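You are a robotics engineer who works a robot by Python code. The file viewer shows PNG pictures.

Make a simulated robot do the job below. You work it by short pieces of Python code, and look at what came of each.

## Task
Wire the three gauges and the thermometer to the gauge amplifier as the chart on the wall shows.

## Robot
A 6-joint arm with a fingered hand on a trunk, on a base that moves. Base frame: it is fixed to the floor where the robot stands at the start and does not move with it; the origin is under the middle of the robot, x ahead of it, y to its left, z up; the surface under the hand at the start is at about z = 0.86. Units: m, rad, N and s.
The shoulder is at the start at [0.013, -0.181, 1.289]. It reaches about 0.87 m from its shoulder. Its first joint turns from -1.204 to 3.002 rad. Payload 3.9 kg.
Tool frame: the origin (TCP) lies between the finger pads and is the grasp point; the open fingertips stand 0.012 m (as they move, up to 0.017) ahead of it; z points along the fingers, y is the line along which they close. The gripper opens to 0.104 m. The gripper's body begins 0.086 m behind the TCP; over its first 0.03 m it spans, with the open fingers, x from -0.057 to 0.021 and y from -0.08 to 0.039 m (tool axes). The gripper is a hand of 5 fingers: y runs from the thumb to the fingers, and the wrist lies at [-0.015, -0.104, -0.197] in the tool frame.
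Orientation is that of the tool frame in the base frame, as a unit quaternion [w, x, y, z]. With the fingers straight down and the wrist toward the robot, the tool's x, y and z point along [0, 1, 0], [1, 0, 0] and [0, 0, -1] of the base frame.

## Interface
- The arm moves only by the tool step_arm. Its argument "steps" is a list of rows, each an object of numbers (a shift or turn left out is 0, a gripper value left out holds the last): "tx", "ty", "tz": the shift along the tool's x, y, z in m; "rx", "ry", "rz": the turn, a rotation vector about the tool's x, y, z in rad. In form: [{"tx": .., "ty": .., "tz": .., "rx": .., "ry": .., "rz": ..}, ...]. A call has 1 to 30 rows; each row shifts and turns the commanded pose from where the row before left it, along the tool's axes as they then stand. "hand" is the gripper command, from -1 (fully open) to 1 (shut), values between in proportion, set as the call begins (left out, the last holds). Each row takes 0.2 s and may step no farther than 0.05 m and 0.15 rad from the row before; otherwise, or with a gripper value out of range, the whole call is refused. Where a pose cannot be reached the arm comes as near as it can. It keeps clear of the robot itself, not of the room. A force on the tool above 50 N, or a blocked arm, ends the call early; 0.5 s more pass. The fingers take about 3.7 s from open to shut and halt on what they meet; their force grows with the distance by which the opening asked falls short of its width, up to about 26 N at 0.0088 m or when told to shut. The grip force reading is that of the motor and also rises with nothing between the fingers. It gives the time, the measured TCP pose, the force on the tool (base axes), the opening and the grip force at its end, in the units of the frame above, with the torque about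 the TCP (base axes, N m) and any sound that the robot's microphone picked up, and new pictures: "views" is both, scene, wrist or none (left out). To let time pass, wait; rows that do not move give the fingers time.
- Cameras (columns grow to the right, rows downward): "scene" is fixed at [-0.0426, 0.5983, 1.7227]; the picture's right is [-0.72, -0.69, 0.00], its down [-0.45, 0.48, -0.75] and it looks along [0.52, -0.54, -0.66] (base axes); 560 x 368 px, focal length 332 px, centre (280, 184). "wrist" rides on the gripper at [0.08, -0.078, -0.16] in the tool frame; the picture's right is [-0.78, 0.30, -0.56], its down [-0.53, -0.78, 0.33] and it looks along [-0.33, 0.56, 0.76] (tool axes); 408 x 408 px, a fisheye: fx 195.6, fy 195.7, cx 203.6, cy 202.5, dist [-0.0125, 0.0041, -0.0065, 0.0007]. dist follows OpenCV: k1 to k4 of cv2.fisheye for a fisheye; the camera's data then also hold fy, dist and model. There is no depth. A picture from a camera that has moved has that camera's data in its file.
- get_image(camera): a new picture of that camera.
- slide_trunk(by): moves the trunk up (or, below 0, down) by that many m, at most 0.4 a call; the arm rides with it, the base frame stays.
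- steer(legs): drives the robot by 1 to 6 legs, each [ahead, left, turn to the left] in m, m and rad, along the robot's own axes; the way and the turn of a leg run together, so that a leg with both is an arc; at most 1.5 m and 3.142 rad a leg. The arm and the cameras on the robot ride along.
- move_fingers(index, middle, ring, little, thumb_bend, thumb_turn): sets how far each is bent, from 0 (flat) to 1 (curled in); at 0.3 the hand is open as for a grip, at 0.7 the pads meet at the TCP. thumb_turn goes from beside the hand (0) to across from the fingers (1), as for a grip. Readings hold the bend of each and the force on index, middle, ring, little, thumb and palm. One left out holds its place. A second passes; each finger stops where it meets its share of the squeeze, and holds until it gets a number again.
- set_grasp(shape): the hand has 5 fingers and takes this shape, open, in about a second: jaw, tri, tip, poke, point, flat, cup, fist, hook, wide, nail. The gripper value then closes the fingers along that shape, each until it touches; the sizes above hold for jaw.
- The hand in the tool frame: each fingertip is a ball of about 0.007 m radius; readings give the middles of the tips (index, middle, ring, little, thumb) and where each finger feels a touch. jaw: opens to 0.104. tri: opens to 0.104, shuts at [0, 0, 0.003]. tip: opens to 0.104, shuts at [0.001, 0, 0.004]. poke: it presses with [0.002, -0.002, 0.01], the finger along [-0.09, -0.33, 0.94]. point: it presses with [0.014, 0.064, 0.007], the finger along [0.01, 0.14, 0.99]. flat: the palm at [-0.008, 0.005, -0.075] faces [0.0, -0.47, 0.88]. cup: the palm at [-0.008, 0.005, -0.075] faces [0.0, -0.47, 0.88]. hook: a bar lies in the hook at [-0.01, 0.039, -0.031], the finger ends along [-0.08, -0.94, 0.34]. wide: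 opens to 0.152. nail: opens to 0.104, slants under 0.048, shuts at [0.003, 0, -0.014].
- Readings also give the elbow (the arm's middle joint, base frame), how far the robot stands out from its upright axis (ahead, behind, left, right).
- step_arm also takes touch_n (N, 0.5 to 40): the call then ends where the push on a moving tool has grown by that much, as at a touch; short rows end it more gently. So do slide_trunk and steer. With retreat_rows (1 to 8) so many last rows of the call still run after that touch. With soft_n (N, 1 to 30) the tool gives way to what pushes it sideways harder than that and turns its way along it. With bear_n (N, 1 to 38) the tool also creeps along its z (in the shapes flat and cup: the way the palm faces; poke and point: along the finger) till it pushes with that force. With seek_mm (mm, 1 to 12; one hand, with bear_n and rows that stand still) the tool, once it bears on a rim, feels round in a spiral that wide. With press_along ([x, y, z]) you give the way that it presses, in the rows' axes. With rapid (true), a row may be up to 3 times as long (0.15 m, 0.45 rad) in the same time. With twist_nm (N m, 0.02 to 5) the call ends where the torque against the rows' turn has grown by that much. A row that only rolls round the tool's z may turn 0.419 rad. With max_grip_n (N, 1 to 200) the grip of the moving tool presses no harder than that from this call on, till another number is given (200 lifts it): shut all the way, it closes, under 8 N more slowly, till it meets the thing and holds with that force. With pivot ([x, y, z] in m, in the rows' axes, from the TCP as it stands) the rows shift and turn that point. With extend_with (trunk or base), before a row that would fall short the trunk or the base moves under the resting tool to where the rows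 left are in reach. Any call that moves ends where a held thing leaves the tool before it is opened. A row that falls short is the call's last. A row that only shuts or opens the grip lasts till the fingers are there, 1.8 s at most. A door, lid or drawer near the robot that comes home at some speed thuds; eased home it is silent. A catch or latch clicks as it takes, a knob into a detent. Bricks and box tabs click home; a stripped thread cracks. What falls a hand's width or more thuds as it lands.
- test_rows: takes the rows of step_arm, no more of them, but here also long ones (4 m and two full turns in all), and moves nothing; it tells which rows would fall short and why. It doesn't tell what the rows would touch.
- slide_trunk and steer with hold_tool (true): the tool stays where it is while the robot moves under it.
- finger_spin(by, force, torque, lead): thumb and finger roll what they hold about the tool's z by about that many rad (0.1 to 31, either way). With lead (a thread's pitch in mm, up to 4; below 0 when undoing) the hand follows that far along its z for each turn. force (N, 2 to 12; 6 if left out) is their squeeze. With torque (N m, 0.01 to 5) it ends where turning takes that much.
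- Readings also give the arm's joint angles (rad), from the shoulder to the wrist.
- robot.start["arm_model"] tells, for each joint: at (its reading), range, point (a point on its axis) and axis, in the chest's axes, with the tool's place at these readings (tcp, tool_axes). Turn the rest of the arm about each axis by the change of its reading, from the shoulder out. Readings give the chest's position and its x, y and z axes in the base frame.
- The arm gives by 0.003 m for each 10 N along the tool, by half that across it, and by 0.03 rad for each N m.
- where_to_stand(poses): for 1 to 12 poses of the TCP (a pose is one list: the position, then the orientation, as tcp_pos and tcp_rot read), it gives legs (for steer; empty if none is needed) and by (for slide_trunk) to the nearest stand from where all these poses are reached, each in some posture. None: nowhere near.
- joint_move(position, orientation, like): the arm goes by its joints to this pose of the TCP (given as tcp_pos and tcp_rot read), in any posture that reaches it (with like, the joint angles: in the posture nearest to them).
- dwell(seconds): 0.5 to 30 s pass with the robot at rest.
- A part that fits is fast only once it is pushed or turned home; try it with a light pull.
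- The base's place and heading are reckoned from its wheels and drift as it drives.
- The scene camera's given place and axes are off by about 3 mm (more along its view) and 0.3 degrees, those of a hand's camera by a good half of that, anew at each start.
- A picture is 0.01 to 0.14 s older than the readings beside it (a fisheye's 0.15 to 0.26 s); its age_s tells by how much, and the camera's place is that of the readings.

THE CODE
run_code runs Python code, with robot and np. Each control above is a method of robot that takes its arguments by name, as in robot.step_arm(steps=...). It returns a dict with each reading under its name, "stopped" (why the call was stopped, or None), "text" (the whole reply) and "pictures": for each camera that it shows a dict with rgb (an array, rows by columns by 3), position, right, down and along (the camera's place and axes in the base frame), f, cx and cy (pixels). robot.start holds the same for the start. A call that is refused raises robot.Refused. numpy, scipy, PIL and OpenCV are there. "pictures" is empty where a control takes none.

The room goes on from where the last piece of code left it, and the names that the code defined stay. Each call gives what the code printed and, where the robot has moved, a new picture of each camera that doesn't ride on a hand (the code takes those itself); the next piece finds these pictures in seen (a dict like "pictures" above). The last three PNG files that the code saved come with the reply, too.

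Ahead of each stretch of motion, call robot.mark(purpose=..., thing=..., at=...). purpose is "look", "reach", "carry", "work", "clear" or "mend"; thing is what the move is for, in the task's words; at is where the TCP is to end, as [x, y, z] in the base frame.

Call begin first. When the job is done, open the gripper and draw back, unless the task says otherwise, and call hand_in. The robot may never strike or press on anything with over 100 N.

Request:
begin()

```text
The code runs in /workdir/runs/start0.
t: 0.0
tcp_pos: [0.4251, -0.4335, 1.2348]
tcp_rot: [-0.001, 0.706, 0.708, 0.001]
force: [0.5, -0.3, -0.5]
wrist_torque: [-0.04, -0.02, -0.05]
opening: 0.1033
finger_force: 0.1
shape: jaw
bend: [0.3, 0.3, 0.3, 0.3, 0.3, 0.97]
finger forces: [0.0, 0.0, 0.1, 0.1, 0.0, 0.0]
fingertips: [[0.006, 0.0579, 0.0024], [-0.0104, 0.058, 0.004], [-0.0285, 0.0592, -0.0003], [-0.0424, 0.0566, -0.0187], [0.0005, -0.0592, 0.0016]]
joint angles: [0.52, 1.445, 0.0, 2.084, 1.391, -1.513, 0.508]
elbow: [0.0598, -0.509, 1.2675]
trunk travel left (down, up): [-0.391, 0.066]
robot x, y, heading: [0.0005, -0.0024, 0.002]
stands out: [0.501, 0.284, 0.284, 0.585]
chest position: [-0.0271, -0.005, 1.2875]
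chest axes: [[0.9999, 0.0001, -0.0129], [0.0, 1.0, 0.004], [0.0129, -0.004, 0.9999]]
at 0 s; pictures: scene
```

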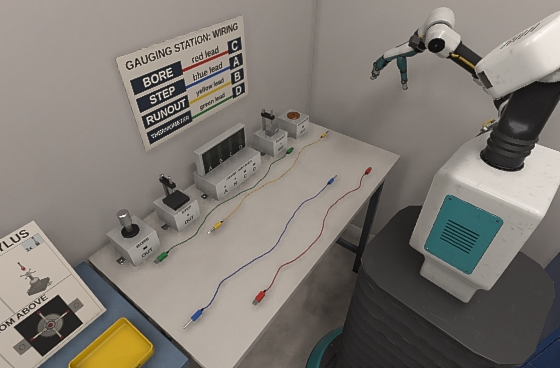

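```python
from PIL import Image
import cv2, json
print(robot.start.keys())
print(robot.start['arm_model'])
s=robot.get_image(camera='scene'); w=robot.get_image(camera='wrist')
print(s['text']); print(w['text'])
S=s['pictures']['scene']; W=w['pictures']['wrist']
print({k:v for k,v in S.items() if k!='rgb'})
print({k:v for k,v in W.items() if k!='rgb'})
Image.fromarray(S['rgb']).resize((1680,1104),Image.LANCZOS).save('s.png')
Image.fromarray(W['rgb']).resize((1224,1224),Image.LANCZOS).save('w.png')
```

```text
dict_keys(['stopped', 'text', 't', 'tcp_pos', 'tcp_rot', 'force', 'wrist_torque', 'opening', 'finger_force', 'shape', 'bend', 'finger forces', 'fingertips', 'joint angles', 'elbow', 'trunk travel left (down, up)', 'robot x, y, heading', 'stands out', 'chest position', 'chest axes', 'pictures', 'arm_model'])
{'at': [0.52028, 1.44496, 0.0, 2.08322, 1.39138, -1.51268, 0.50737], 'range': [[-1.15192, 2.96706], [-0.40143, 2.56563], [0.0, 0.0], [0.03491, 2.51327], [-2.86234, 2.86234], [-2.00713, 2.00713], [-3.00197, 3.00197]], 'point': [[0.0397, -0.1064, 0.0015], [0.0397, -0.1761, 0.0018], [0.0458, -0.2747, -0.0086], [0.0862, -0.5046, -0.0181], [0.1709, -0.483, 0.0335], [0.3441, -0.4362, 0.1522], [0.3778, -0.4365, 0.1087]], 'axis': [[-0.0001, -1.0, 0.004], [-0.8676, -0.0019, -0.4973], [0.0, 0.0, 0.0], [-0.4934, -0.122, 0.8612], [0.7256, 0.4883, 0.4849], [0.3839, -0.872, 0.3037], [0.6123, -0.0057, -0.7906]], 'slides': [False, False, False, False, False, False, False], 'tcp': [0.4512, -0.4226, -0.0438], 'tool_axes': [[0.0002, 1.0, -0.0071], [0.9999, -0.0001, 0.0132], [0.0132, -0.0071, -0.9999]]}
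taken
taken
{'position': array([-0.0426,  0.5983,  1.7227]), 'right': array([-0.7246, -0.6891,  0.    ]), 'down': array([-0.4548,  0.4782, -0.7513]), 'along': array([ 0.5178, -0.5444, -0.6599]), 'f': 331.9, 'cx': 280.0, 'cy': 184.0, 'age_s': 0.032}
{'position': array([ 0.3478, -0.3517,  1.3929]), 'right': array([ 0.2954, -0.7765,  0.5565]), 'down': array([-0.7765, -0.5345, -0.3336]), 'along': array([ 0.5566, -0.3336, -0.7609]), 'f': 195.6, 'cx': 203.6, 'cy': 202.5, 'fy': 195.7, 'dist': array([-0.0125,  0.0041, -0.0065,  0.0007]), 'model': 'fisheye', 'age_s': 0.197}
at 0 s; pictures: s.png, w.png
```

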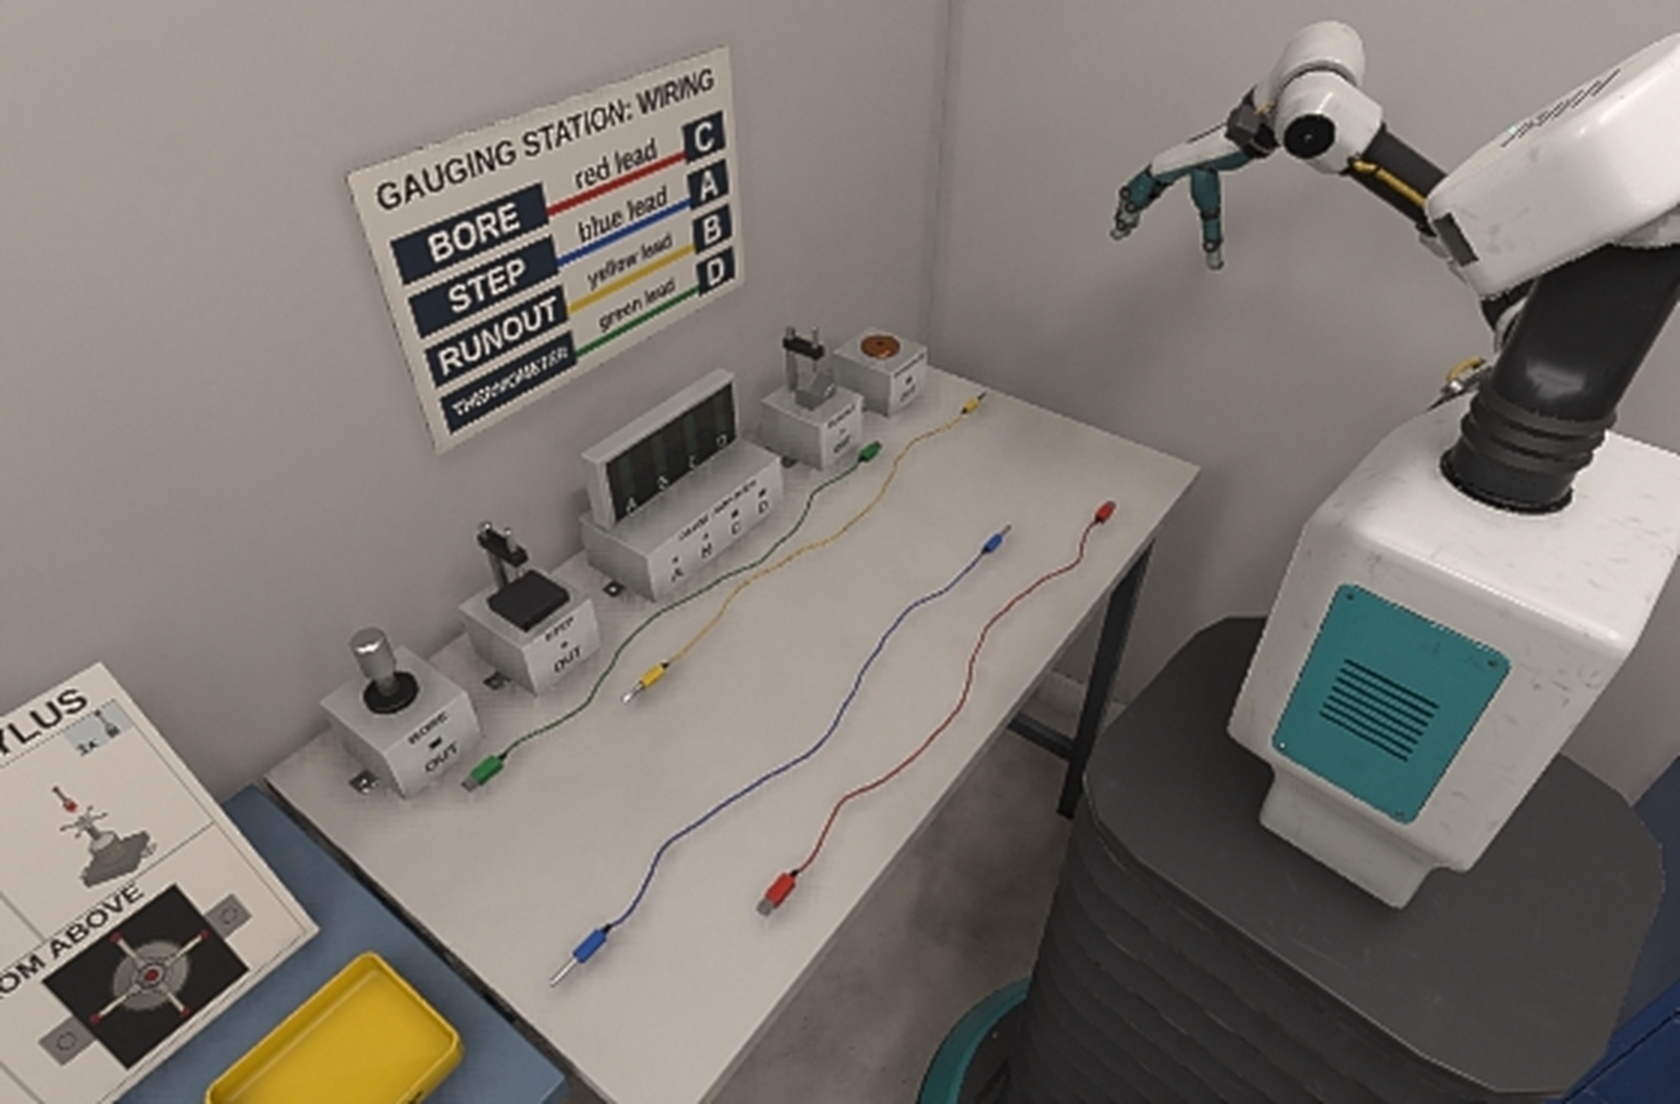

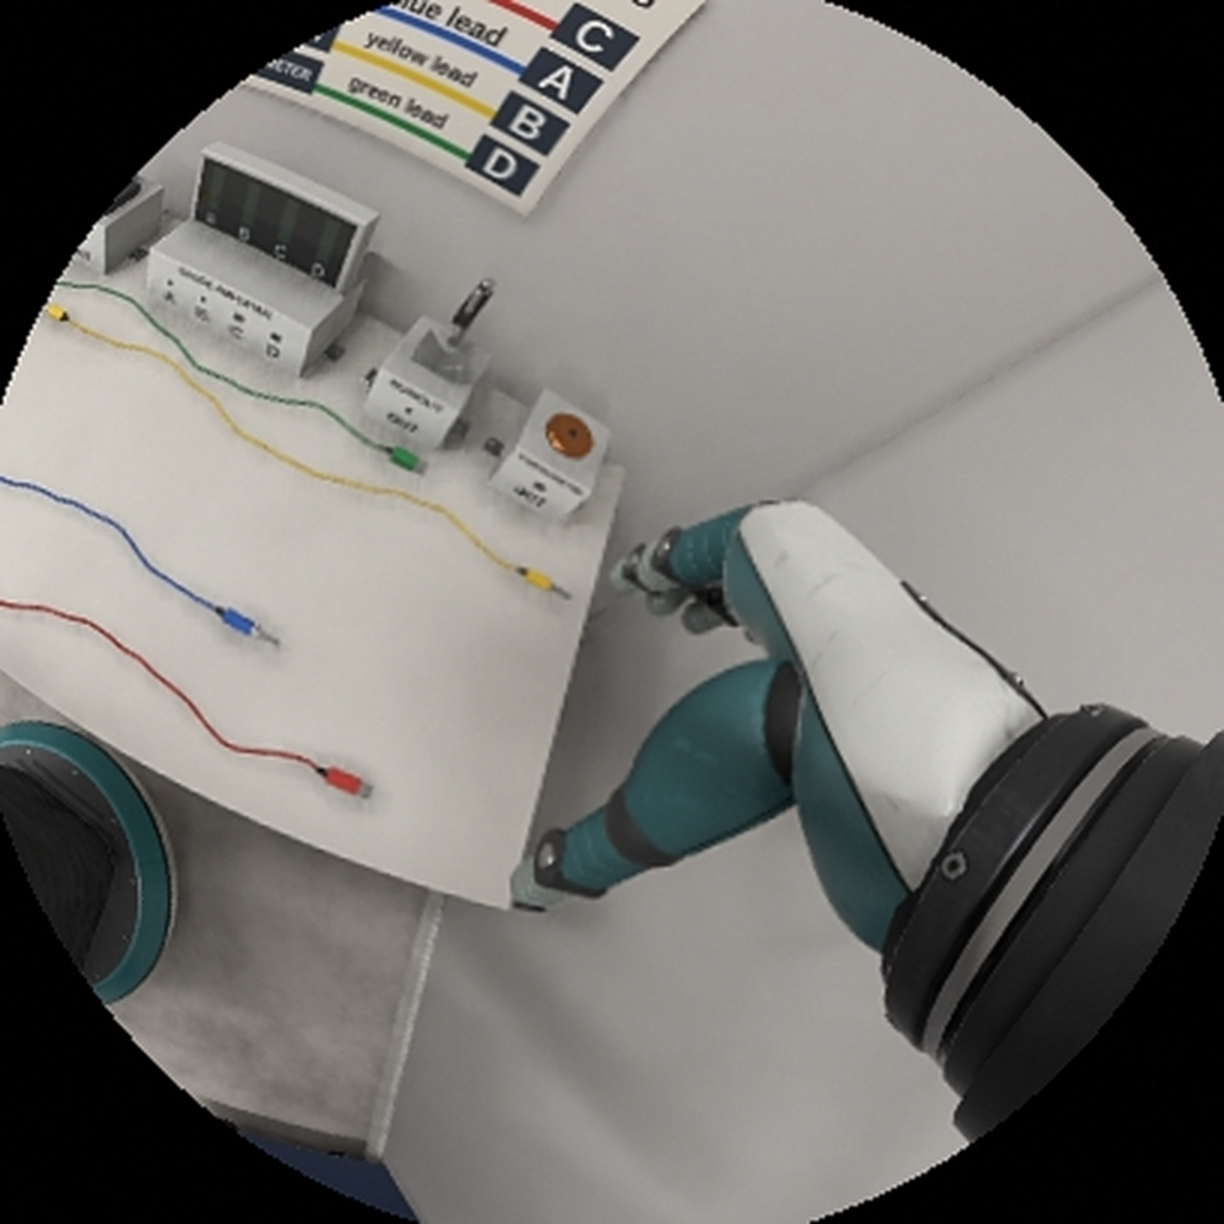

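```python
from scipy.spatial.transform import Rotation as Rot, Slerp
from scipy.optimize import least_squares
np.set_printoptions(precision=4,suppress=True,linewidth=160)
def ray(P,u,v):
    x=(u-P['cx'])/P['f']; y=(v-P['cy'])/P.get('fy',P['f'])
    if P.get('model')=='fisheye':
        td=np.hypot(x,y); k=P['dist']; th=td
        for _ in range(30):
            th=td/(1+k[0]*th**2+k[1]*th**4+k[2]*th**6+k[3]*th**8)
        s=np.sin(th)/max(td,1e-12)
        d=np.array([x*s,y*s,np.cos(th)])
    else:
        d=np.array([x,y,1.])
    d=d[0]*np.array(P['right'])+d[1]*np.array(P['down'])+d[2]*np.array(P['along'])
    return np.array(P['position'],float),d/np.linalg.norm(d)
def proj(P,X):
    X=np.atleast_2d(np.array(X,float))-P['position']
    c=np.stack([X@P['right'],X@P['down'],X@P['along']],1)
    if P.get('model')=='fisheye':
        r=np.hypot(c[:,0],c[:,1]); th=np.arctan2(r,c[:,2]); k=P['dist']
        td=th*(1+k[0]*th**2+k[1]*th**4+k[2]*th**6+k[3]*th**8)
        x=c[:,0]*td/np.maximum(r,1e-12); y=c[:,1]*td/np.maximum(r,1e-12)
    else:
        x=c[:,0]/c[:,2]; y=c[:,1]/c[:,2]
    return np.stack([x*P['f']+P['cx'],y*P.get('fy',P['f'])+P['cy']],1).squeeze()
def onz(P,u,v,z):
    o,d=ray(P,u,v); return o+d*(z-o[2])/d[2]
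def tri(obs):
    A=np.zeros((3,3));b=np.zeros(3)
    for P,u,v in obs:
        o,d=ray(P,u,v); M=np.eye(3)-np.outer(d,d); A+=M; b+=M@o
    X=np.linalg.solve(A,b)
    return X,[ (proj(P,X)-[u,v]).round(2) for P,u,v in obs]
def crop(P,u0,v0,u1,v1,k,name,pts=None,grid=10,gain=None,segs=None):
    im=P['rgb'][v0:v1,u0:u1].astype(np.float32)
    if gain: im=(im-gain[0])*255/(gain[1]-gain[0])
    im=np.clip(cv2.resize(im,None,fx=k,fy=k,interpolation=cv2.INTER_CUBIC),0,255).astype(np.uint8).copy()
    def T(u,v): return (int(round((u-u0+.5)*k-.5)),int(round((v-v0+.5)*k-.5)))
    if grid:
        for u in range((u0//grid+1)*grid,u1,grid):
            x=T(u,0)[0]; cv2.line(im,(x,0),(x,8),(255,255,0),1); cv2.putText(im,str(u),(x-12,20),0,.4,(255,255,0),1)
            for v in range((v0//grid+1)*grid,v1,grid):
                cv2.circle(im,T(u,v),1,(0,255,255),-1)
        for v in range((v0//grid+1)*grid,v1,grid):
            y=T(0,v)[1]; cv2.line(im,(0,y),(8,y),(255,255,0),1); cv2.putText(im,str(v),(10,y+4),0,.4,(255,255,0),1)
    if pts is not None:
        for p in np.atleast_2d(pts): cv2.drawMarker(im,T(*p),(255,0,255),cv2.MARKER_CROSS,9,1)
    if segs is not None:
        for a,b in segs: cv2.line(im,T(*a),T(*b),(255,0,255),1,cv2.LINE_AA)
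    if name: Image.fromarray(im).save(name)
    return im
def avg(cam,n=6):
    ims=[robot.get_image(camera=cam)['pictures'][cam] for _ in range(n)]
    P=dict(ims[-1]); P['rgb']=np.mean([i['rgb'].astype(np.float32) for i in ims],0)
    P['sd']=np.std([i['rgb'].astype(np.float32) for i in ims],0).mean()
    return P
S0=avg('scene',8); W0=avg('wrist',8)
print(S0['sd'],W0['sd'])
crop(S0,95,160,235,280,9,'a.png')
crop(S0,185,100,345,215,8,'b.png')
crop(W0,10,40,220,210,6,'c.png')
```

```text
0.69076365 5.750183
at 0 s; pictures: a.png, b.png, c.png
```

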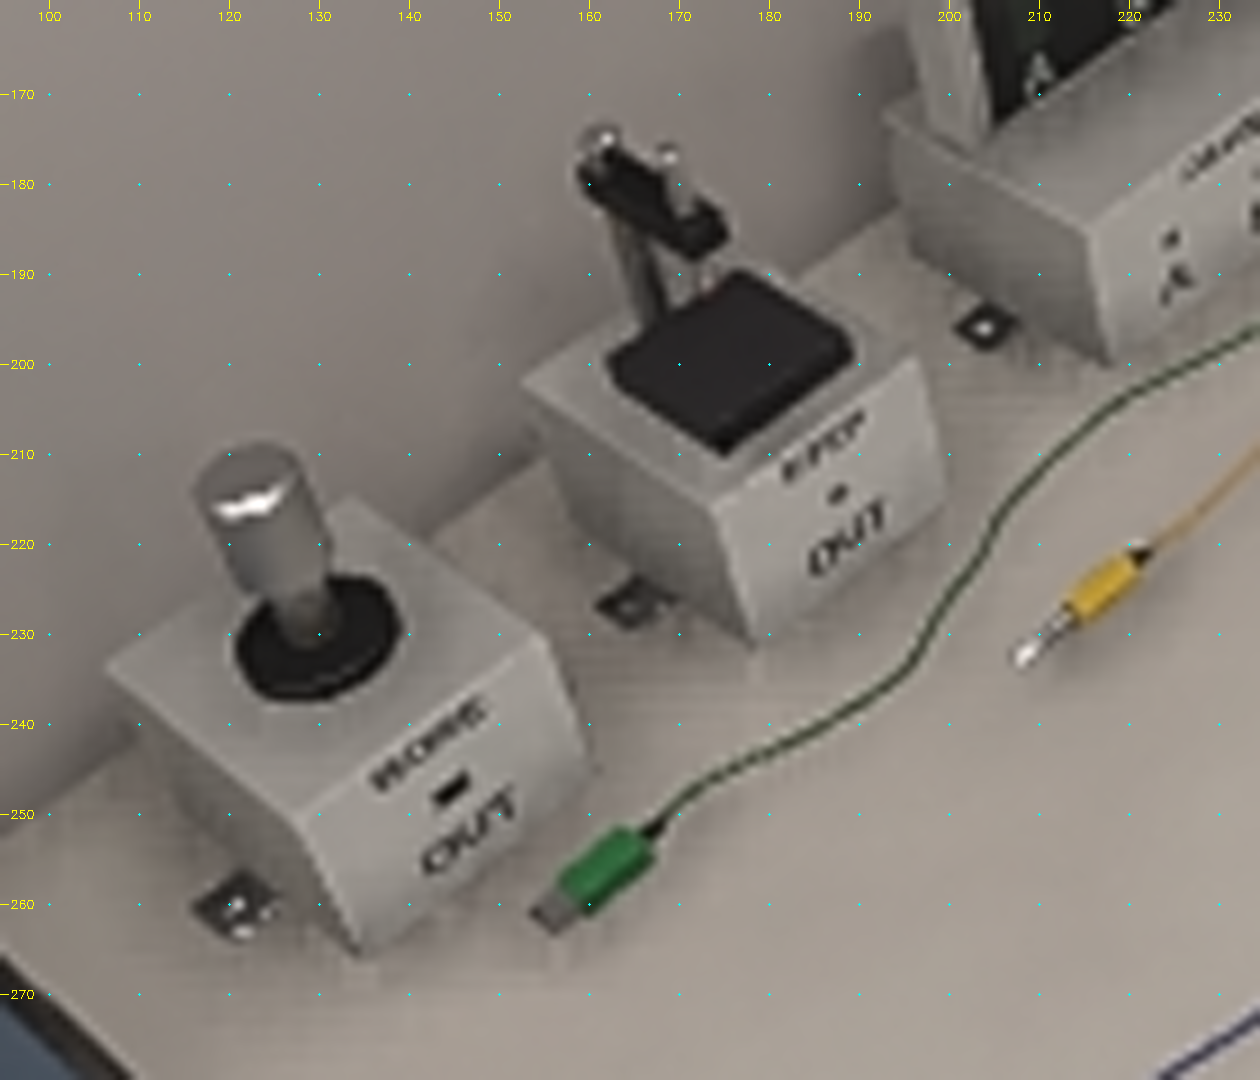

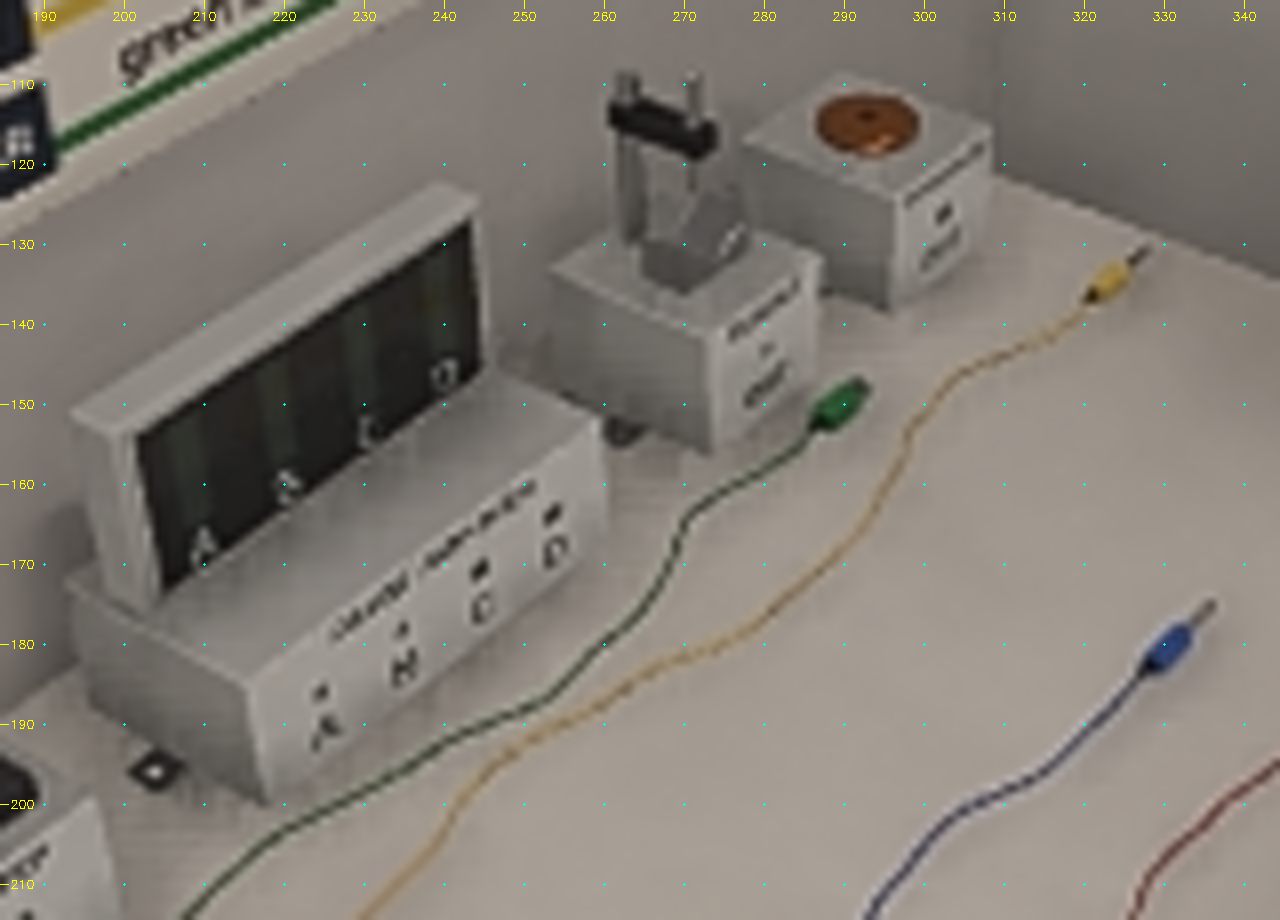

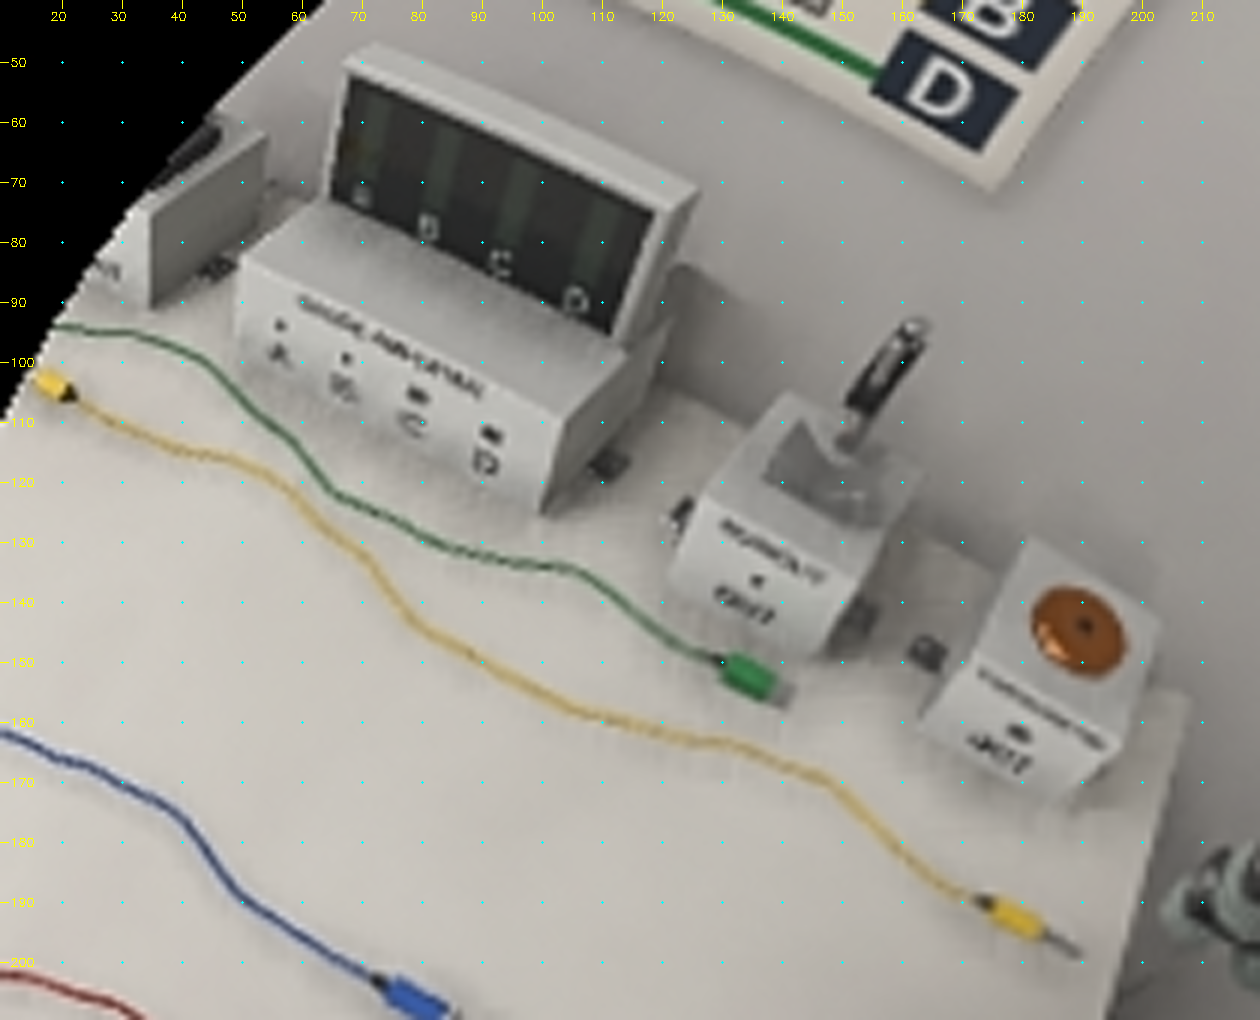

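```python
def dark(P,u,v,r=2.6):
    g=P['rgb'].astype(float).mean(2)
    for _ in range(4):
        yy,xx=np.mgrid[int(v-r-3):int(v+r+4),int(u-r-3):int(u+r+4)]
        d=np.hypot(xx-u,yy-v); sub=g[yy,xx]
        bg=np.median(sub[(d>r)&(d<r+1.5)])
        w=np.clip(bg-sub-0.08*(bg-sub[d<=r].min()),0,None)*(d<=r)
        u=(w*xx).sum()/w.sum(); v=(w*yy).sum()/w.sum()
    return u,v
sc={'BORE':(144.7,247.3),'STEP':(187.6,214.3),'A':(224.6,186),'B':(234.8,178.2),'C':(244.4,170.6),'D':(253.6,163.7),'RUN':(280.3,143),'TH':(302.4,126)}
wr={'A':(56.3,93.8),'B':(67.3,99.3),'C':(79.3,105.5),'D':(91.6,112),'RUN':(135.8,136.3),'TH':(179.5,161.8)}
scr={k:dark(S0,*v) for k,v in sc.items()}; wrr={k:dark(W0,*v) for k,v in wr.items()}
for k in wr: print(k,np.round(scr[k],2),np.round(wrr[k],2),tri([(S0,*scr[k]),(W0,*wrr[k])]))
def blobs(P,col):
    im=P['rgb'].astype(float); r,g,b=im[...,0],im[...,1],im[...,2]
    sc={'red':r-np.maximum(g,b),'green':g-np.maximum(r,b),'blue':b-np.maximum(r,g),'yellow':np.minimum(r,g)-b}[col]
    return sc
def cen(P,col,u,v,r=7):
    s=blobs(P,col)
    for _ in range(3):
        yy,xx=np.mgrid[int(v-r):int(v+r+1),int(u-r):int(u+r+1)]
        w=s[yy,xx]; w=np.clip(w/ np.percentile(w,92),0,1); w=np.clip(w-.45,0,.3)
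        u=(w*xx).sum()/w.sum(); v=(w*yy).sum()/w.sum()
    return u,v
for col,a,b in [('green',(289.6,150),(134.3,152.5)),('yellow',(323,134.5),(179,192.8)),('blue',(330.7,180.6),(79,206.5)),('red',(368,171),(114,259.5))]:
    a=cen(S0,col,*a); b=cen(W0,col,*b); print(col,np.round(a,1),np.round(b,1),tri([(S0,*a),(W0,*b)]))
print('corner',tri([(S0,399.5,155.5),(W0,170.5,303)]))
for k in ['BORE','STEP']:
    for z in [.895,.9,.905]: print(k,onz(S0,*scr[k],z))
crop(S0,170,275,280,340,11,'a.png')
crop(W0,60,185,140,275,12,'b.png')
```

```text
A [224.66 186.15] [56.29 93.81] (array([0.731 , 0.0773, 0.9086]), [array([0.58, 0.74]), array([ 0.54, -0.92])])
B [234.81 178.28] [67.3  99.35] (array([0.7375, 0.0226, 0.9089]), [array([0.6 , 0.78]), array([ 0.59, -0.99])])
C [244.5  170.77] [ 79.11 105.48] (array([ 0.7437, -0.0323,  0.9094]), [array([0.63, 0.82]), array([ 0.65, -1.09])])
D [253.58 163.85] [ 91.47 112.05] (array([ 0.7497, -0.0861,  0.9096]), [array([0.64, 0.84]), array([ 0.68, -1.15])])
RUN [281.38 145.48] [135.75 136.45] (array([ 0.7673, -0.2618,  0.9055]), [array([-0.03, -0.03]), array([0.  , 0.01])])
TH [302.67 126.4 ] [179.34 161.75] (array([ 0.7862, -0.4285,  0.9135]), [array([0.66, 0.91]), array([ 0.82, -1.36])])
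green [289.4 150.1] [134.2 152.1] (array([ 0.7387, -0.2869,  0.878 ]), [array([0.67, 0.79]), array([ 0.68, -1.27])])
yellow [320.3 137.3] [178.8 192.7] (array([ 0.7235, -0.4886,  0.8544]), [array([0.87, 0.84]), array([ 0.7 , -1.56])])
blue [330.7 180.5] [ 78.7 206.7] (array([ 0.4879, -0.2496,  0.8782]), [array([0.57, 0.33]), array([ 0.28, -0.97])])
red [367.6 170.2] [113.9 259.7] (array([ 0.417 , -0.3998,  0.8823]), [array([0.51, 0.15]), array([ 0.09, -0.85])])
corner (array([ 0.3777, -0.593 ,  0.8729]), [array([0.61, 0.02]), array([-0.11, -0.88])])
BORE [0.7056 0.4211 0.895 ]
BORE [0.7011 0.4221 0.9   ]
BORE [0.6966 0.4232 0.905 ]
STEP [0.727  0.2477 0.895 ]
STEP [0.7224 0.2498 0.9   ]
STEP [0.7177 0.2519 0.905 ]
at 0 s; pictures: a.png, b.png
```

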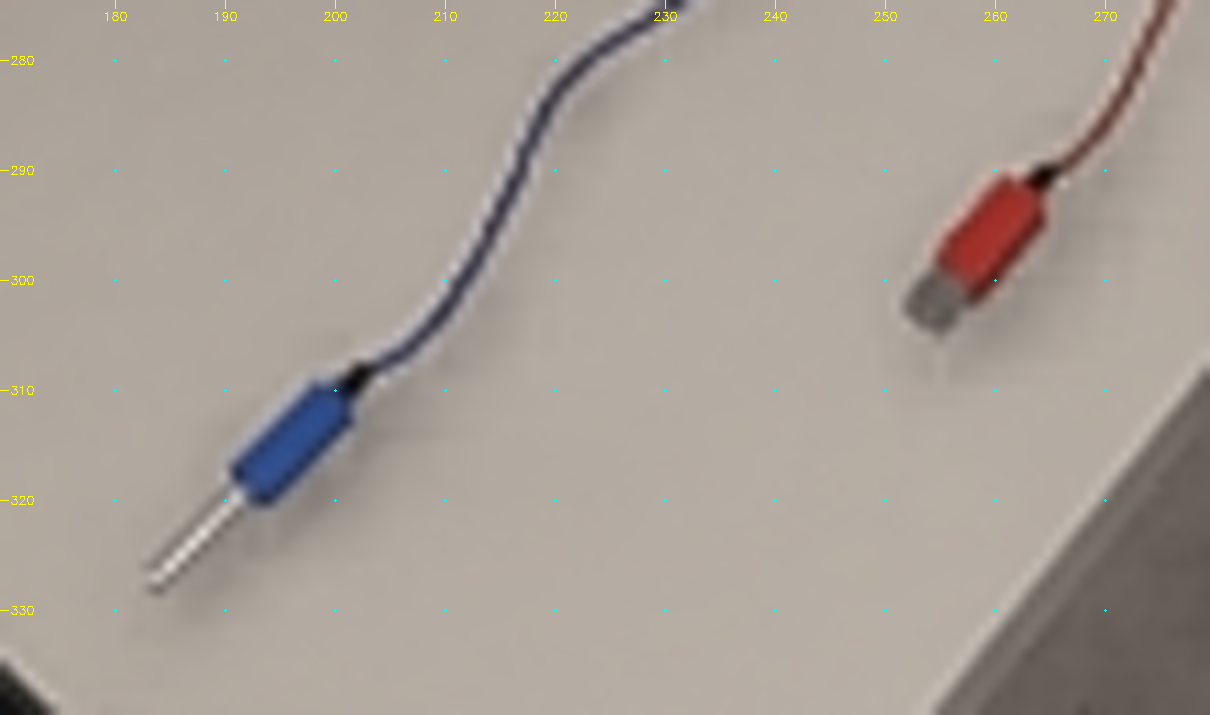

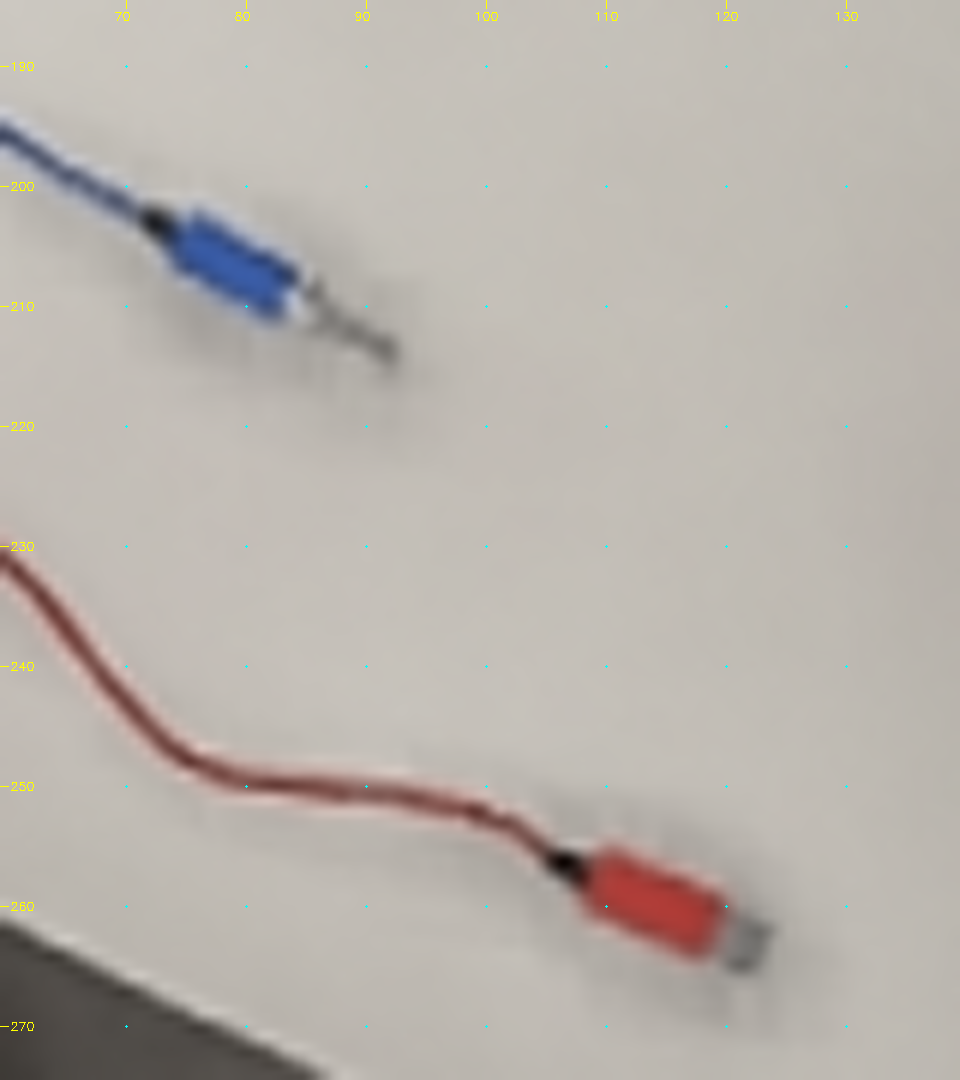

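```python
def topdown(P,z,x0=.2,x1=.92,y0=-.62,y1=.62,res=.001,name=None,step=.1):
    xs=np.arange(x1,x0,-res); ys=np.arange(y1,y0,-res)
    X,Y=np.meshgrid(xs,ys,indexing='ij')
    uv=proj(P,np.stack([X.ravel(),Y.ravel(),np.full(X.size,z)],1)).astype(np.float32)
    im=cv2.remap(P['rgb'].astype(np.float32),uv[:,0].reshape(X.shape),uv[:,1].reshape(X.shape),cv2.INTER_CUBIC)
    im=np.clip(im,0,255).astype(np.uint8).copy()
    for x in np.arange(np.ceil(x0/step)*step,x1,step):
        for y in np.arange(np.ceil(y0/step)*step,y1,step):
            cv2.drawMarker(im,(int(round((y1-y)/res)),int(round((x1-x)/res))),(0,255,255),cv2.MARKER_CROSS,5,1)
        cv2.putText(im,'%.3f'%x,(0,int((x1-x)/res)+4),0,.4,(255,255,0),1)
    for y in np.arange(np.ceil(y0/step)*step,y1,step): cv2.putText(im,'%.3f'%y,(int((y1-y)/res)-18,12),0,.4,(255,255,0),1)
    if name: Image.fromarray(im).save(name)
    return im
topdown(S0,.872,name='a.png'); topdown(W0,.872,name='b.png')
```

```text
at 0 s; pictures: a.png, b.png
```

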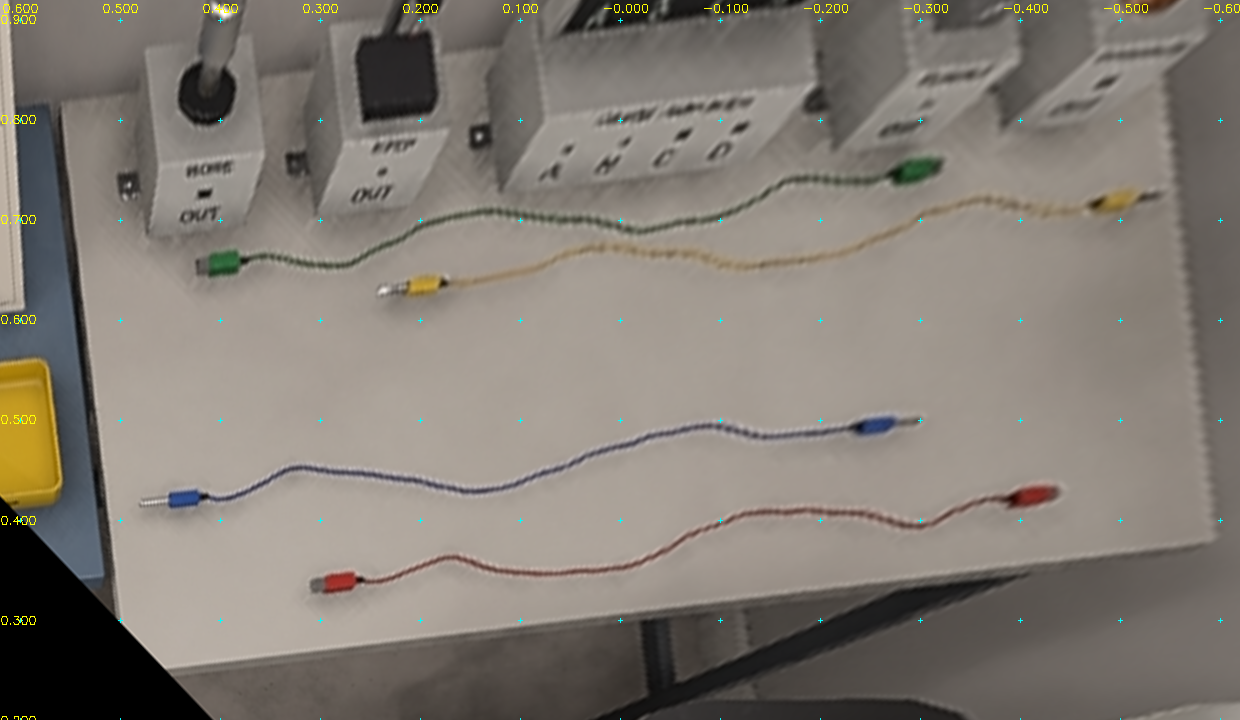

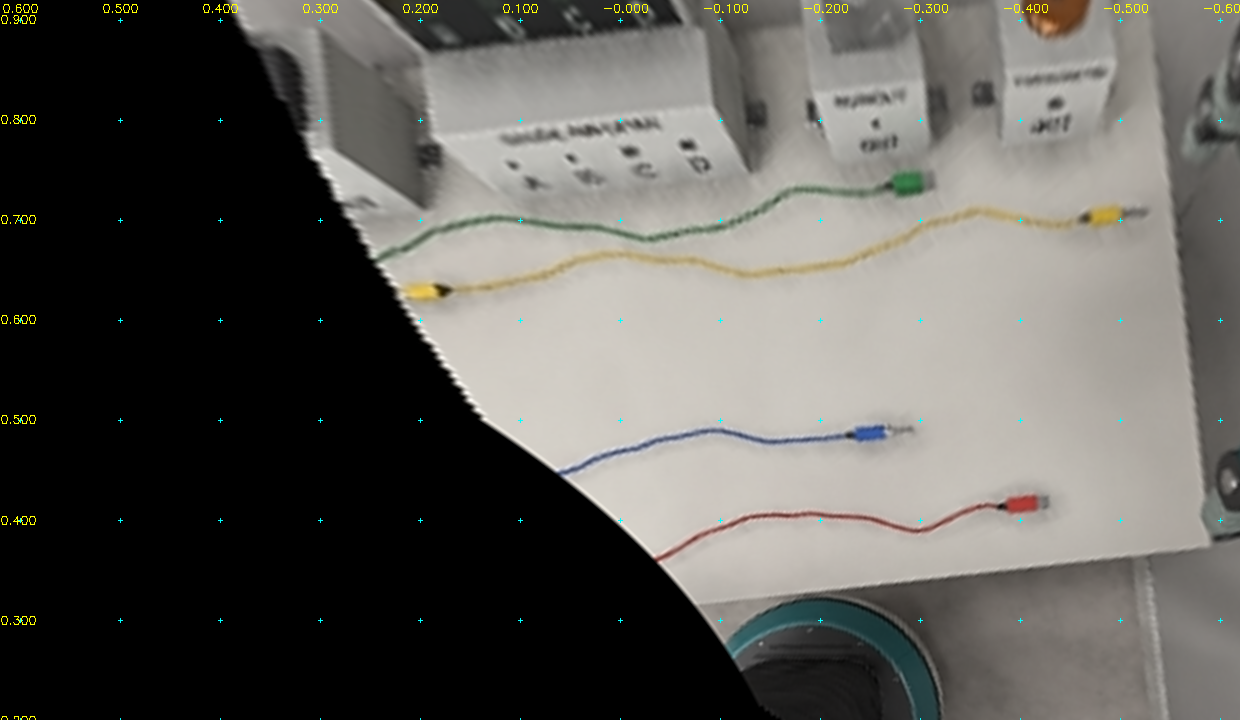

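```python
AM=robot.start['arm_model']
def q2R(q): return Rot.from_quat([q[1],q[2],q[3],q[0]]).as_matrix()
def R2q(R):
    q=Rot.from_matrix(R).as_quat(); return [float(q[3]),float(q[0]),float(q[1]),float(q[2])]
robot.mark(purpose='reach',thing='green lead, right plug',at=[0.74,-0.29,0.88])
r=robot.set_grasp(shape='nail'); print(r['text'])
S1=avg('scene',3); W1=avg('wrist',8)
crop(S1,350,0,470,100,10,'a.png'); crop(W1,150,130,350,330,6,'b.png')
# device corners
for nm,a,b in [('amp top front left',(215.3,185.5),(49.5,82.5)),('amp top front right',(259.5,151.5),(103,109)),('disp top front left',(200.8,152.8),(67,50)),('disp top front right',(244.3,124.5),(121.5,74.5)),('disp top back right',(239.5,122.3),(126,71)),('run post top',(263,109),(162.5,94)),('run top front left',(273,141),(126.5,122)),('run top front right',(287.3,132),(152,136)),('run bot front left',(273.3,156.2),(121,136)),('th top front left',(296.7,124),(171.5,148)),('th top front right',(308.7,115.5),(196.3,162.5)),('chart br',(248,94.3),(175,71.5))]:
    X,e=tri([(S0,*a),(W0,*b)]); print(nm,X,'n=%.3f l=%.3f'%(X[0]*.9936+X[1]*.113,-X[0]*.113+X[1]*.9936),e)
```

```text
t: 0.9
tcp_pos: [0.4248, -0.4331, 1.2348]
tcp_rot: [-0.001, 0.706, 0.708, 0.001]
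force: [0.4, 0.3, -0.1]
wrist_torque: [0.04, -0.01, 0.01]
opening: 0.1032
finger_force: 0.1
shape: nail
bend: [0.31, 0.9, 0.92, 0.92, 0.3, 0.97]
finger forces: [0.0, 0.0, 0.1, 0.1, 0.0, 0.0]
fingertips: [[0.0001, 0.0581, 0.0036], [-0.0088, -0.003, -0.0435], [-0.0241, -0.0078, -0.0503], [-0.0352, -0.0085, -0.0545], [0.0005, -0.0592, 0.0016]]
joint angles: [0.515, 1.452, 0.0, 2.084, 1.395, -1.504, 0.51]
elbow: [0.06, -0.5087, 1.2718]
trunk travel left (down, up): [-0.391, 0.066]
robot x, y, heading: [0.0005, -0.0024, 0.002]
stands out: [0.491, 0.284, 0.284, 0.585]
chest position: [-0.0272, -0.005, 1.2875]
chest axes: [[0.9999, 0.0001, -0.0128], [0.0, 1.0, 0.004], [0.0128, -0.004, 0.9999]]
amp top front left [0.7284 0.1183 0.9406] n=0.737 l=0.035 [array([0.43, 0.59]), array([ 0.43, -0.69])]
amp top front right [ 0.7543 -0.1249  0.9472] n=0.735 l=-0.209 [array([0.6 , 0.86]), array([ 0.74, -1.18])]
disp top front left [0.7899 0.1146 1.0487] n=0.798 l=0.025 [array([0.56, 1.02]), array([ 0.74, -1.02])]
disp top front right [ 0.8212 -0.1132  1.0465] n=0.803 l=-0.205 [array([0.56, 1.17]), array([ 1.03, -1.31])]
disp top back right [ 0.8467 -0.1106  1.0475] n=0.829 l=-0.206 [array([0.47, 1.03]), array([ 0.9, -1.1])]
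run post top [ 0.8605 -0.2522  1.0421] n=0.826 l=-0.348 [array([0.58, 1.37]), array([ 1.28, -1.51])]
run top front left [ 0.7657 -0.2141  0.9471] n=0.737 l=-0.299 [array([0.75, 1.08]), array([ 0.96, -1.53])]
run top front right [ 0.7732 -0.3069  0.9477] n=0.734 l=-0.392 [array([0.29, 0.44]), array([ 0.42, -0.65])]
run bot front left [ 0.7666 -0.214   0.8709] n=0.738 l=-0.299 [array([0.49, 0.62]), array([ 0.53, -0.92])]
th top front left [ 0.781  -0.3789  0.95  ] n=0.733 l=-0.465 [array([0.62, 0.93]), array([ 0.87, -1.35])]
th top front right [ 0.7907 -0.4719  0.9514] n=0.732 l=-0.558 [array([0.43, 0.67]), array([ 0.64, -0.96])]
chart br [ 0.9284 -0.2327  1.0938] n=0.896 l=-0.336 [array([0.27, 0.91]), array([ 0.85, -0.83])]
at 1 s; pictures: scene, a.png, b.png
```

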